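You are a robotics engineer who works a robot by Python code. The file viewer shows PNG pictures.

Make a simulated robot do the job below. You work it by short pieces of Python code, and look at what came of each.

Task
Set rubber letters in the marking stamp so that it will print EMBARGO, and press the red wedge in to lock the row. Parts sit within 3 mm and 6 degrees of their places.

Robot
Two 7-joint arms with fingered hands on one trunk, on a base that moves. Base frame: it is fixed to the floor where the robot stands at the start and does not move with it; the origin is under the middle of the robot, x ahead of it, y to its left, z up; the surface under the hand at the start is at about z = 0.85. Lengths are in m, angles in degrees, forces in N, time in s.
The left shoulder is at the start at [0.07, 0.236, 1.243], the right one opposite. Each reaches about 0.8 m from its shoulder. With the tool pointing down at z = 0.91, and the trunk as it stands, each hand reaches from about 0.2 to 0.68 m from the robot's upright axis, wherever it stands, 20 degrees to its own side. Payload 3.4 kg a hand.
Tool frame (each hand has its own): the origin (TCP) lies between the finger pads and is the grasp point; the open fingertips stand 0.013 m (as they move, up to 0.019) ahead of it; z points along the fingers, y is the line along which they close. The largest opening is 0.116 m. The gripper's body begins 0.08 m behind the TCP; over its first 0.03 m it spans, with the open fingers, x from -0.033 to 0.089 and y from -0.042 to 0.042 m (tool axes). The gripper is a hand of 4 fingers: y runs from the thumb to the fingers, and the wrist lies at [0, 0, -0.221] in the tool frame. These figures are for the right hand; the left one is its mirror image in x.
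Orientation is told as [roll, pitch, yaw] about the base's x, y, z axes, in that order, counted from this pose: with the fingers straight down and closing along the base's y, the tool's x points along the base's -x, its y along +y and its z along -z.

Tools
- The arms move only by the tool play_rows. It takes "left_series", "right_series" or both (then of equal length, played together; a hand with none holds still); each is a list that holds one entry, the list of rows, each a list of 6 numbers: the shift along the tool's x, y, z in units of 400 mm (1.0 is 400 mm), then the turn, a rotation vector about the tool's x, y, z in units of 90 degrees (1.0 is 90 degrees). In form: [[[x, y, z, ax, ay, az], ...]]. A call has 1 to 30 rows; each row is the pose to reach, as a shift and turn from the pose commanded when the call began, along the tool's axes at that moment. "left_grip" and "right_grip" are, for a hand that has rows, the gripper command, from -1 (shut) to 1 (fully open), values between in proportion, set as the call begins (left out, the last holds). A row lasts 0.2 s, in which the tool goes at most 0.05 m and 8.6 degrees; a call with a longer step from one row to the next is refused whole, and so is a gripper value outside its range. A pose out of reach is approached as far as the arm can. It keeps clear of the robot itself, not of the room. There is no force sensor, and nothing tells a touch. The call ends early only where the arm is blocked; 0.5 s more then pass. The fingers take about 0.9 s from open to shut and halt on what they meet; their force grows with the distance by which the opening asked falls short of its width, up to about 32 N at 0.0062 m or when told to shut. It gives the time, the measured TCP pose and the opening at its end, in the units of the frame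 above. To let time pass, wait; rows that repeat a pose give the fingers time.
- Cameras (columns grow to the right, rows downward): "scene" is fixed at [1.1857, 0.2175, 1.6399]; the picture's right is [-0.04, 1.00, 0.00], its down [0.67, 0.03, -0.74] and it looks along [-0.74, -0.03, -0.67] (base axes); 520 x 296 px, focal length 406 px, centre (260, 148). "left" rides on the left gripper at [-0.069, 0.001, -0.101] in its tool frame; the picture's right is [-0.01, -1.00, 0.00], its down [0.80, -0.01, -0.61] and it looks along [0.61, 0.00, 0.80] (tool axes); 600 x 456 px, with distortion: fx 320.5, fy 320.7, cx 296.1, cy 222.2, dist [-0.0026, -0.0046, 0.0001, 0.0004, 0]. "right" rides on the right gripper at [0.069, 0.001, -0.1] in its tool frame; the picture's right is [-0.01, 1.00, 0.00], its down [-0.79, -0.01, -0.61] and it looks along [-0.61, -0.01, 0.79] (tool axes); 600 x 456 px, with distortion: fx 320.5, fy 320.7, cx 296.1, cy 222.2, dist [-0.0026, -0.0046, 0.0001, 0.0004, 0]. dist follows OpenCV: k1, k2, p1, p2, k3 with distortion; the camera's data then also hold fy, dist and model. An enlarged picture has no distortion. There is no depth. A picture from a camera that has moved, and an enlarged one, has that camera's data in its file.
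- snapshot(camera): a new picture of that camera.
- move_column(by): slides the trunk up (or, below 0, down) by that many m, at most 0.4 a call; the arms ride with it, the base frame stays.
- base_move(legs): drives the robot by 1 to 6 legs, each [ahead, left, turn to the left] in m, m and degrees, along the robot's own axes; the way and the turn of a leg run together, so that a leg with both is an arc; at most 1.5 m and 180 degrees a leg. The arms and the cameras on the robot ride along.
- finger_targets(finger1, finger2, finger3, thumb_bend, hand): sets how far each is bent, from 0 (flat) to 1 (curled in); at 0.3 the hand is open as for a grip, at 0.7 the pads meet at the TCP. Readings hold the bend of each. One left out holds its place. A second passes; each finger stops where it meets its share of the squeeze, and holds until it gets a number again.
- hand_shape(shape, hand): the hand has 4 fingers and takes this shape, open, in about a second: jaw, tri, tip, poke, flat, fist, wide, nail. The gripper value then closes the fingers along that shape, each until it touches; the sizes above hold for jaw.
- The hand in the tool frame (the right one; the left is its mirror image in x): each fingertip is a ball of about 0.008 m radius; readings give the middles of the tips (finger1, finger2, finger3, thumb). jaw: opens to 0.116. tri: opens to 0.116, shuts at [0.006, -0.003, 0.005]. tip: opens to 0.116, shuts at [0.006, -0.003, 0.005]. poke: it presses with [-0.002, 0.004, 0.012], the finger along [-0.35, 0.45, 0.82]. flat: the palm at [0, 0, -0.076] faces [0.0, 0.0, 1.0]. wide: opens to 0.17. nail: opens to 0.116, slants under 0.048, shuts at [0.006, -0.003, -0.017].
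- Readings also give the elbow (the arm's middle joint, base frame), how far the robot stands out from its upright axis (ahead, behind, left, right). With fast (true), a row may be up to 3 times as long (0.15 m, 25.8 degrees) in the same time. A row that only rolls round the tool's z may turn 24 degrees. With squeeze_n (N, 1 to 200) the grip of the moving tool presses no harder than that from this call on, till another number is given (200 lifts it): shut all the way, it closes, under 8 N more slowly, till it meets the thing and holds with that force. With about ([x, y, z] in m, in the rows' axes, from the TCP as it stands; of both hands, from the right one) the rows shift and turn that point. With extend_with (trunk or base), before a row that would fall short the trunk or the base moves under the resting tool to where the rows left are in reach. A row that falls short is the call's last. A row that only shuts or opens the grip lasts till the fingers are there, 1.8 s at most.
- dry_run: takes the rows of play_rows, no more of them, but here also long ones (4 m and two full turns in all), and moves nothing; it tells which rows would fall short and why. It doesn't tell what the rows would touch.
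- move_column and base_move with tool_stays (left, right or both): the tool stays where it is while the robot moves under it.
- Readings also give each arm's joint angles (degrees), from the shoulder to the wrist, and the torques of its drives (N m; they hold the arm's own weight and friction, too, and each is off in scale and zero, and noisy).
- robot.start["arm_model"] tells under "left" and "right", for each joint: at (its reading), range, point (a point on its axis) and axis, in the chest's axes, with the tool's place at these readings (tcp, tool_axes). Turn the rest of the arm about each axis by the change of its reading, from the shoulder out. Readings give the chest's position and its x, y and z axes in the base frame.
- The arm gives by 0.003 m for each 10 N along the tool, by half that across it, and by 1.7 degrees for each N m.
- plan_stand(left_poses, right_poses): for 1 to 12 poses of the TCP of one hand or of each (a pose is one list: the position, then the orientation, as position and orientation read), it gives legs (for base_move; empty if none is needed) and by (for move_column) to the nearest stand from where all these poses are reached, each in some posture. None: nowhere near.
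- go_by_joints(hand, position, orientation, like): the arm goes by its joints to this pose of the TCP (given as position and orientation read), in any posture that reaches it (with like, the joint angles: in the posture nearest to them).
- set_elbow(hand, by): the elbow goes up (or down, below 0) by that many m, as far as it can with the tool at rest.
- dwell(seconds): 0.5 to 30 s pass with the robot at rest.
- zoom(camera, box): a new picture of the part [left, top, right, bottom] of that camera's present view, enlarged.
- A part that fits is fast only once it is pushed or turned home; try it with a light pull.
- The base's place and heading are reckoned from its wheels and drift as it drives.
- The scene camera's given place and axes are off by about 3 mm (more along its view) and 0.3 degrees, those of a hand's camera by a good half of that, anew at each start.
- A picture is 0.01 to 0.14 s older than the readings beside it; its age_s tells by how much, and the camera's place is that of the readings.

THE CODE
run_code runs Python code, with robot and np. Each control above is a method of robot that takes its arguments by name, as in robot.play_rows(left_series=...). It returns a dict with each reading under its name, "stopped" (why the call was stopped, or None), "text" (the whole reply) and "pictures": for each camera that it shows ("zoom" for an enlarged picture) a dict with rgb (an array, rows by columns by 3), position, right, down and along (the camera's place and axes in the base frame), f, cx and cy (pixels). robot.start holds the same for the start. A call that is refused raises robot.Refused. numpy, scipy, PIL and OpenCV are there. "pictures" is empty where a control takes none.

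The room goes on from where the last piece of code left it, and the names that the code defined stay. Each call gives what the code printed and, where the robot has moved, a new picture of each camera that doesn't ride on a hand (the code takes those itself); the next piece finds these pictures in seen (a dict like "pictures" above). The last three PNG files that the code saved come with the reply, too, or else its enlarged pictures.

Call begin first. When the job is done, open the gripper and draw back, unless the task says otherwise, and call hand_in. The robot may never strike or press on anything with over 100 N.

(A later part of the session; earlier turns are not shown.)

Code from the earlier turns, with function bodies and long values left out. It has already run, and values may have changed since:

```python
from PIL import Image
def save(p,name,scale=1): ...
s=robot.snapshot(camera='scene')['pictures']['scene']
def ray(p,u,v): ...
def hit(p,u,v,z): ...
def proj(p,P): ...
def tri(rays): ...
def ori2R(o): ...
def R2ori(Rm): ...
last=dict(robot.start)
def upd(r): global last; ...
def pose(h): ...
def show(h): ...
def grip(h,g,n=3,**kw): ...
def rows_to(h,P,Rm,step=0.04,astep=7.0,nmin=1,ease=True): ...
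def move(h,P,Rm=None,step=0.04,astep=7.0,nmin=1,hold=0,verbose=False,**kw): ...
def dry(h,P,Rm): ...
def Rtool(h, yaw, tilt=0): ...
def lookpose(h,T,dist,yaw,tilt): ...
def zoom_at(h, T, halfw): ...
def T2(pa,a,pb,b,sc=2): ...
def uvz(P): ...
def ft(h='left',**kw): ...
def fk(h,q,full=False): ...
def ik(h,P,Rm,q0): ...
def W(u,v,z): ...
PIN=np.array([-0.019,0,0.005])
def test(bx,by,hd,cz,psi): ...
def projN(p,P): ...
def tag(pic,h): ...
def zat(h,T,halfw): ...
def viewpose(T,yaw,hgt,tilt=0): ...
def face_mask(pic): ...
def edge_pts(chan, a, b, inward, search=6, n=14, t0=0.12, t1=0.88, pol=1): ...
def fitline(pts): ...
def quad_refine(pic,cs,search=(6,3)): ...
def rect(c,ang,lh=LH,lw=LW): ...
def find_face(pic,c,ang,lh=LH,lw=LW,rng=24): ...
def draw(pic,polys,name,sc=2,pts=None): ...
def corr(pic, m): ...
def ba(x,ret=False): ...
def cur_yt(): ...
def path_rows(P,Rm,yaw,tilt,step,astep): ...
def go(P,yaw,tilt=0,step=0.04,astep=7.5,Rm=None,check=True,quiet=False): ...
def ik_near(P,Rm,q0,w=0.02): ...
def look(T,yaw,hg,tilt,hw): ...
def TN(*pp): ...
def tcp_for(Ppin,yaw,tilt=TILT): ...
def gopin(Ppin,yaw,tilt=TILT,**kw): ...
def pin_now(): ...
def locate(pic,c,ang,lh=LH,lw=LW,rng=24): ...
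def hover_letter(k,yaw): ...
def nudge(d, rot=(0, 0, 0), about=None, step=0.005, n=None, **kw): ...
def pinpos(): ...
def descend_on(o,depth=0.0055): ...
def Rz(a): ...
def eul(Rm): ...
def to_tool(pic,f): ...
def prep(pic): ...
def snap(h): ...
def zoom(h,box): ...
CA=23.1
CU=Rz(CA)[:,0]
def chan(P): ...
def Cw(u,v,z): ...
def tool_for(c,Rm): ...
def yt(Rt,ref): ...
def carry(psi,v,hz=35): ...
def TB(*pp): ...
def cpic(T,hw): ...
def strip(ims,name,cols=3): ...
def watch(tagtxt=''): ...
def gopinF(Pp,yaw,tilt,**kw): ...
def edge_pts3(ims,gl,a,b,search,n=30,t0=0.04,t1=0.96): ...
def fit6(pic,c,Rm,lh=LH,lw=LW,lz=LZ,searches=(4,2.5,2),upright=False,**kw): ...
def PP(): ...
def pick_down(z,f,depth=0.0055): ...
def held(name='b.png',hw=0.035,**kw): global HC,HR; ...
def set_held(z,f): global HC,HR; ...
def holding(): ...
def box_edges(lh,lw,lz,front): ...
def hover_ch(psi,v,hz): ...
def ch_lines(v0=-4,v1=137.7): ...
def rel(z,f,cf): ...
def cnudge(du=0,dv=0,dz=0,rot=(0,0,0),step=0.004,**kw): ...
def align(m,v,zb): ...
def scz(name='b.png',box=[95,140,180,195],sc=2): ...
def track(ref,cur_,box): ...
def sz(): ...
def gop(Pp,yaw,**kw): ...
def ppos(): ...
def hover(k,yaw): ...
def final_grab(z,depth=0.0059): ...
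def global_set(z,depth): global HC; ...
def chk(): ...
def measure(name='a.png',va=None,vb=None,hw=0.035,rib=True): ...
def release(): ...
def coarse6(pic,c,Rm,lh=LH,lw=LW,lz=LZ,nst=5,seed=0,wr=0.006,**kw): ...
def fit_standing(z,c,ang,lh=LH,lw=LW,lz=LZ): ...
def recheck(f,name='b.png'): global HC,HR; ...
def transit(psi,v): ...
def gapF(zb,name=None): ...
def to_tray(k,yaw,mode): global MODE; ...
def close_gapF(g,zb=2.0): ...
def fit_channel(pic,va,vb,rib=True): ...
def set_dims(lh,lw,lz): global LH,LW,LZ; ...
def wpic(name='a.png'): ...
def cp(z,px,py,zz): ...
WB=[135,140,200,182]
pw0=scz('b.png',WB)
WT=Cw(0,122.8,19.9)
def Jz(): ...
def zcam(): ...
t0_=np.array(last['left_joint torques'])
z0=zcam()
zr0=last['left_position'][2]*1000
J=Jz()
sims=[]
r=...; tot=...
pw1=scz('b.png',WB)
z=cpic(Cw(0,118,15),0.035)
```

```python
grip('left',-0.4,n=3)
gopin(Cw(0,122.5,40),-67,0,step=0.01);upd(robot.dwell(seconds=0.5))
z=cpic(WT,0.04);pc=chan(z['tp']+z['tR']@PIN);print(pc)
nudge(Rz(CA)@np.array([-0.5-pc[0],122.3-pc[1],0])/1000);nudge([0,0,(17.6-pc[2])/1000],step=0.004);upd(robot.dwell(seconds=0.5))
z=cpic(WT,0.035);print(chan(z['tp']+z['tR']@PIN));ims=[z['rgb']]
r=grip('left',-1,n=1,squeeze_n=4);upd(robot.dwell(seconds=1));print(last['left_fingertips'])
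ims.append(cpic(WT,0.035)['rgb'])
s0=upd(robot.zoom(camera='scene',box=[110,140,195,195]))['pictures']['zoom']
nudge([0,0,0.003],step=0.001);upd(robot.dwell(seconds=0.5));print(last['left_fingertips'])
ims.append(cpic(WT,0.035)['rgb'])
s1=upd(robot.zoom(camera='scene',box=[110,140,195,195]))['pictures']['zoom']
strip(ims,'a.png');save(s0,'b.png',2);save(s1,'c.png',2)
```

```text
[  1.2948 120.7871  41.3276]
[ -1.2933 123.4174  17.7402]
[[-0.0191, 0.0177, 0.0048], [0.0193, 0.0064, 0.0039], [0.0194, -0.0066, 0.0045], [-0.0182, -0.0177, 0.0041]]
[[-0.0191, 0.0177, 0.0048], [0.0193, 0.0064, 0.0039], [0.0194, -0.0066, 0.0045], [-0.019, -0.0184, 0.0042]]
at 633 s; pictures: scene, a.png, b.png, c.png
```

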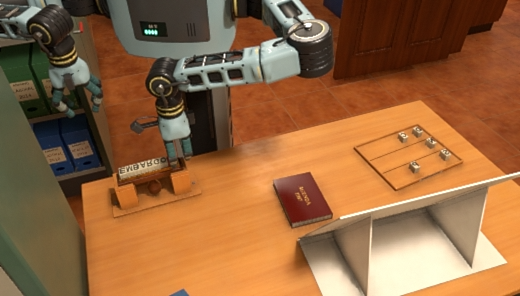

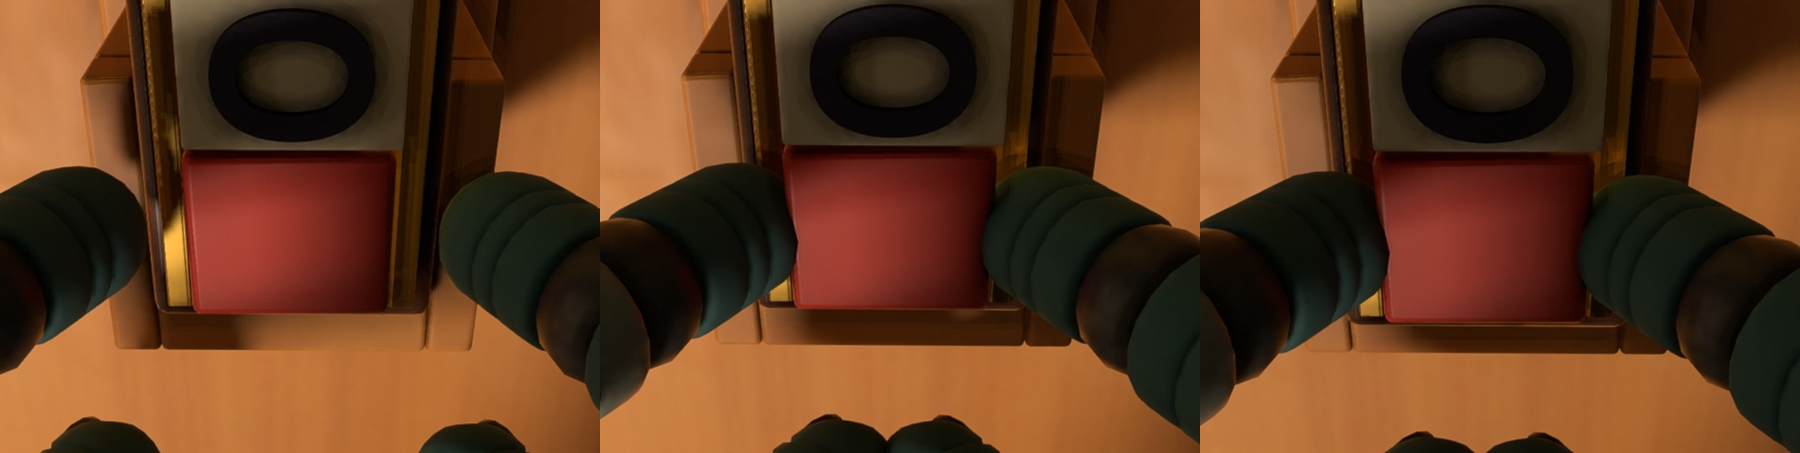

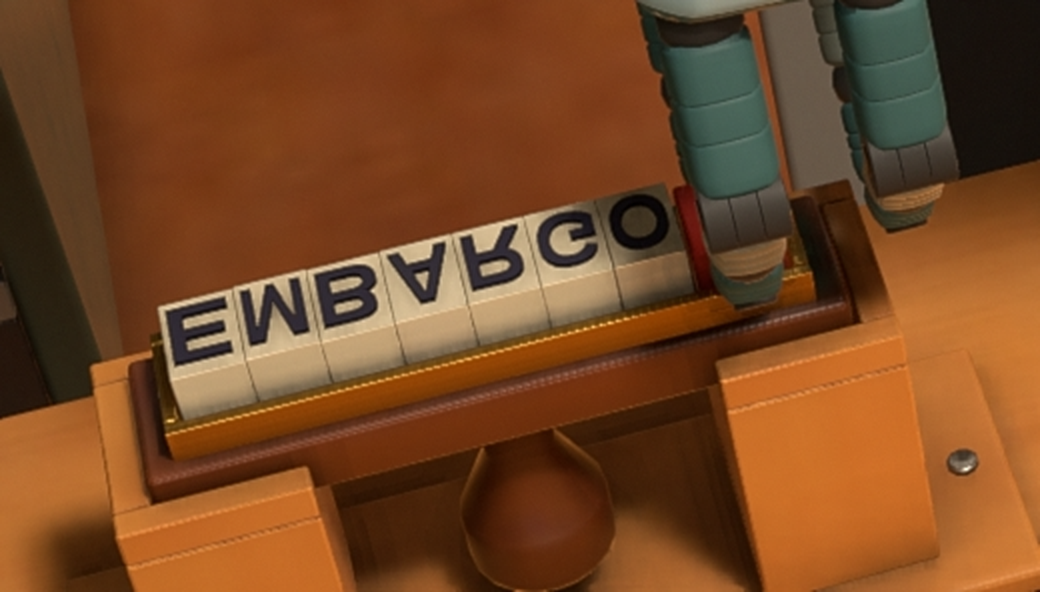

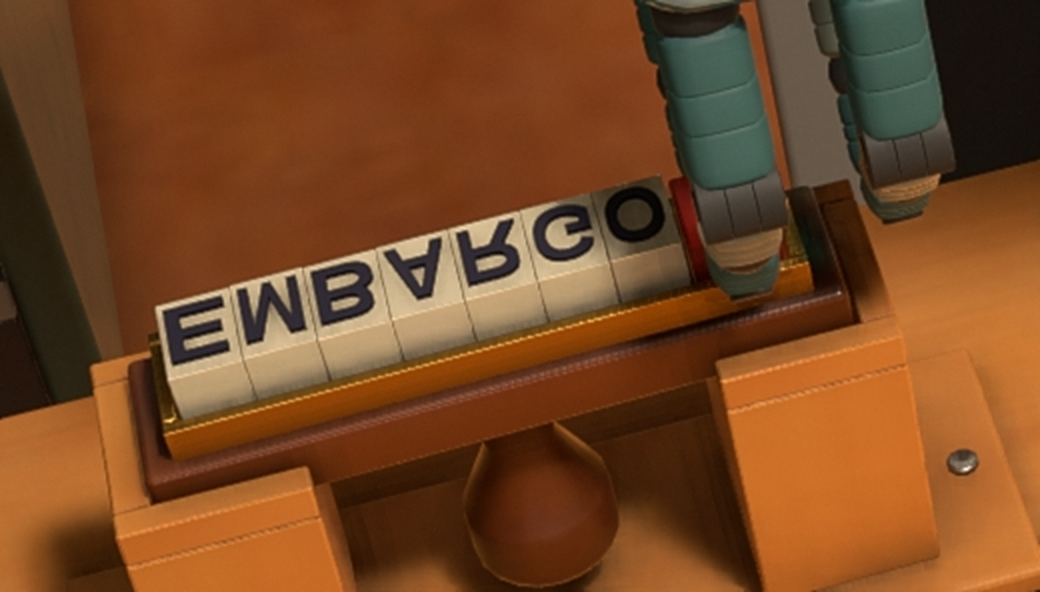

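```python
nudge([0,0,-0.003],step=0.001);upd(robot.dwell(seconds=0.5))
grip('left',-0.3,n=4);nudge([0,0,0.07],step=0.012)
grip('left',1,n=4,squeeze_n=200)
v1=look(Cw(0,66,20),-157,0.2,-5,0.085);save(v1,'a.png',2);show('left')
s2=upd(robot.zoom(camera='scene',box=[110,140,195,195]))['pictures']['zoom'];save(s2,'b.png',2)
print('stamp shift px',track(s0,s2,(90,190,380,250)))
```

```text
left [0.4755, -0.0968, 1.0631] [0.3, 5.1, -156.9] w 0.116 j [98.3, 9.5, -89.9, 106.1, 93.6, -91.4, 29.7] stop None
stamp shift px (array([-0.2947, -0.093 ]), np.float32(0.9935187))
at 644 s; pictures: scene, a.png, b.png
```

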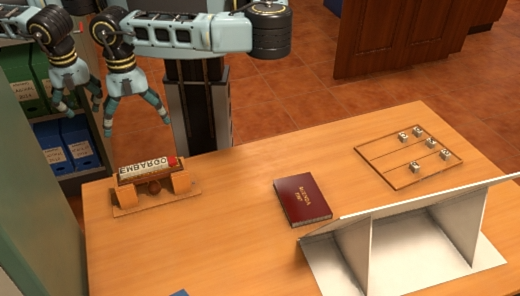

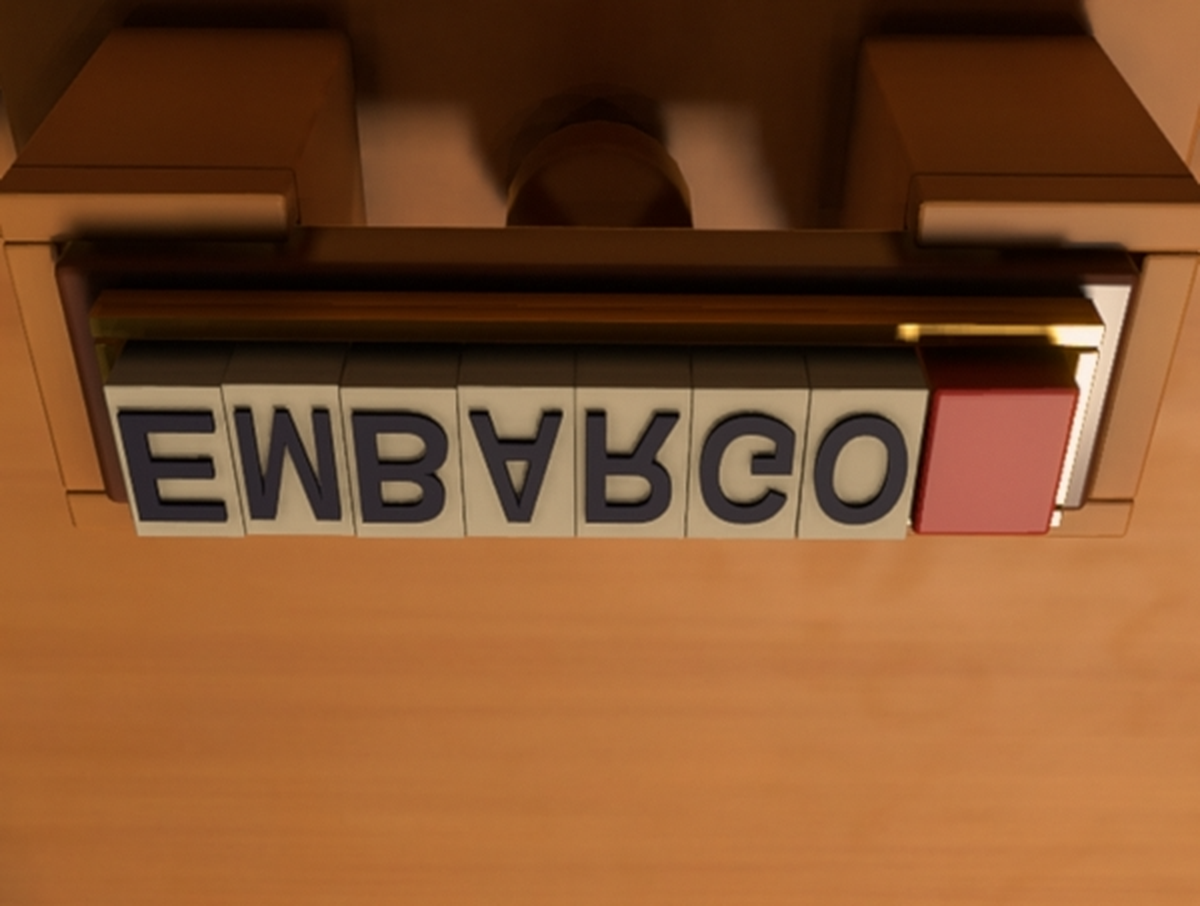

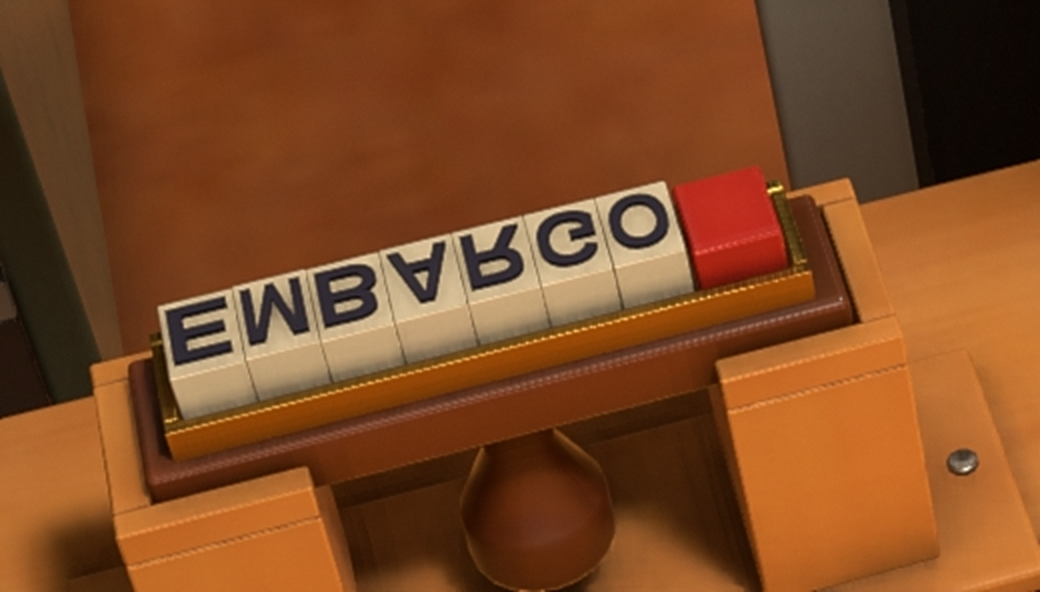

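```python
go([0.47,0.20,1.08],-140,0);show('left')
grip('right',1,n=4);show('right')
sN=upd(robot.snapshot(camera='scene'))['pictures']['scene']
for nm,b in dict(book=(272,170,335,228),board=(298,205,400,280),tray=(425,140,465,170),P=(406,158,426,176),CD=(397,124,426,143)).items(): print(nm,track(s,sN,b))
t1=upd(robot.zoom(camera='scene',box=[345,110,470,200]))['pictures']['zoom'];save(t1,'a.png',1.5)
Image.fromarray(v1['rgb'][130:290][::-1]).resize((1200,320),Image.LANCZOS).save('b.png')
```

```text
left [0.4708, 0.2008, 1.081] [-0.1, 0.0, -140.1] w 0.116 j [98.2, 74.8, -85.7, 132.6, 99.8, -97.5, 8.3] stop None
right [0.3971, -0.2558, 1.0469] [0.2, 6.8, 23.0] w 0.116 j [89.6, 69.1, -83.3, 144.0, 100.4, -97.9, -37.2] stop None
book (array([0.0294, 0.2466]), np.float32(0.76773006))
board (array([0.0034, 0.0234]), np.float32(0.9929347))
tray (array([ 0.9389, -0.9638]), np.float32(0.8582254))
P (array([ 1.2129, -1.0627]), np.float32(0.7243494))
CD (array([ 0.8968, -0.8912]), np.float32(0.96592087))
at 648 s; pictures: scene, a.png, b.png
```

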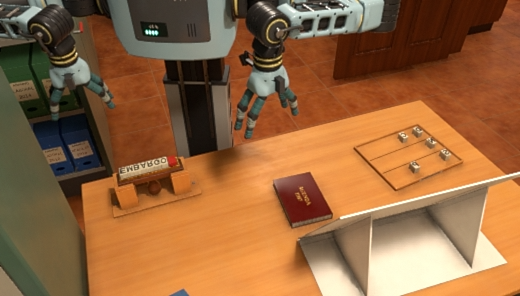

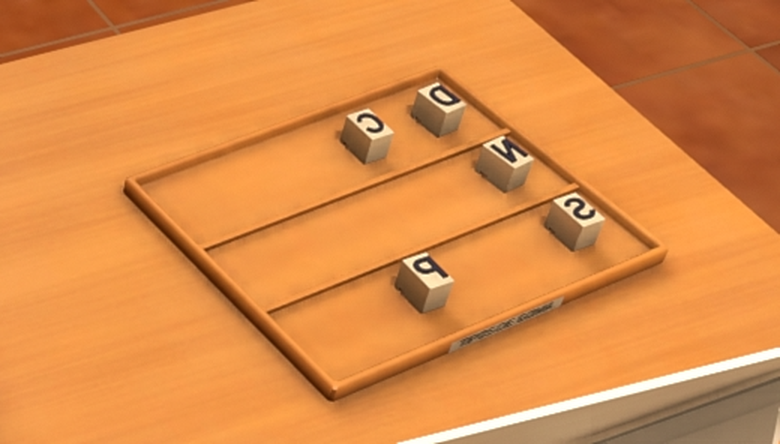

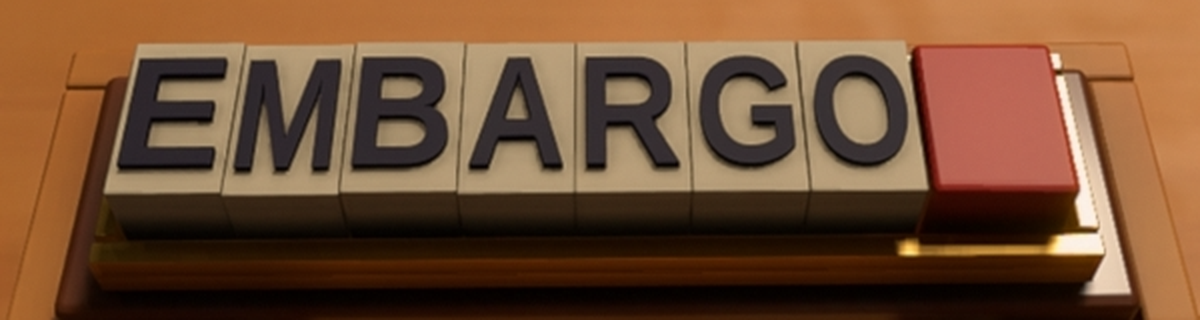

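Request:
hand_in()

```text
Handed in.
```

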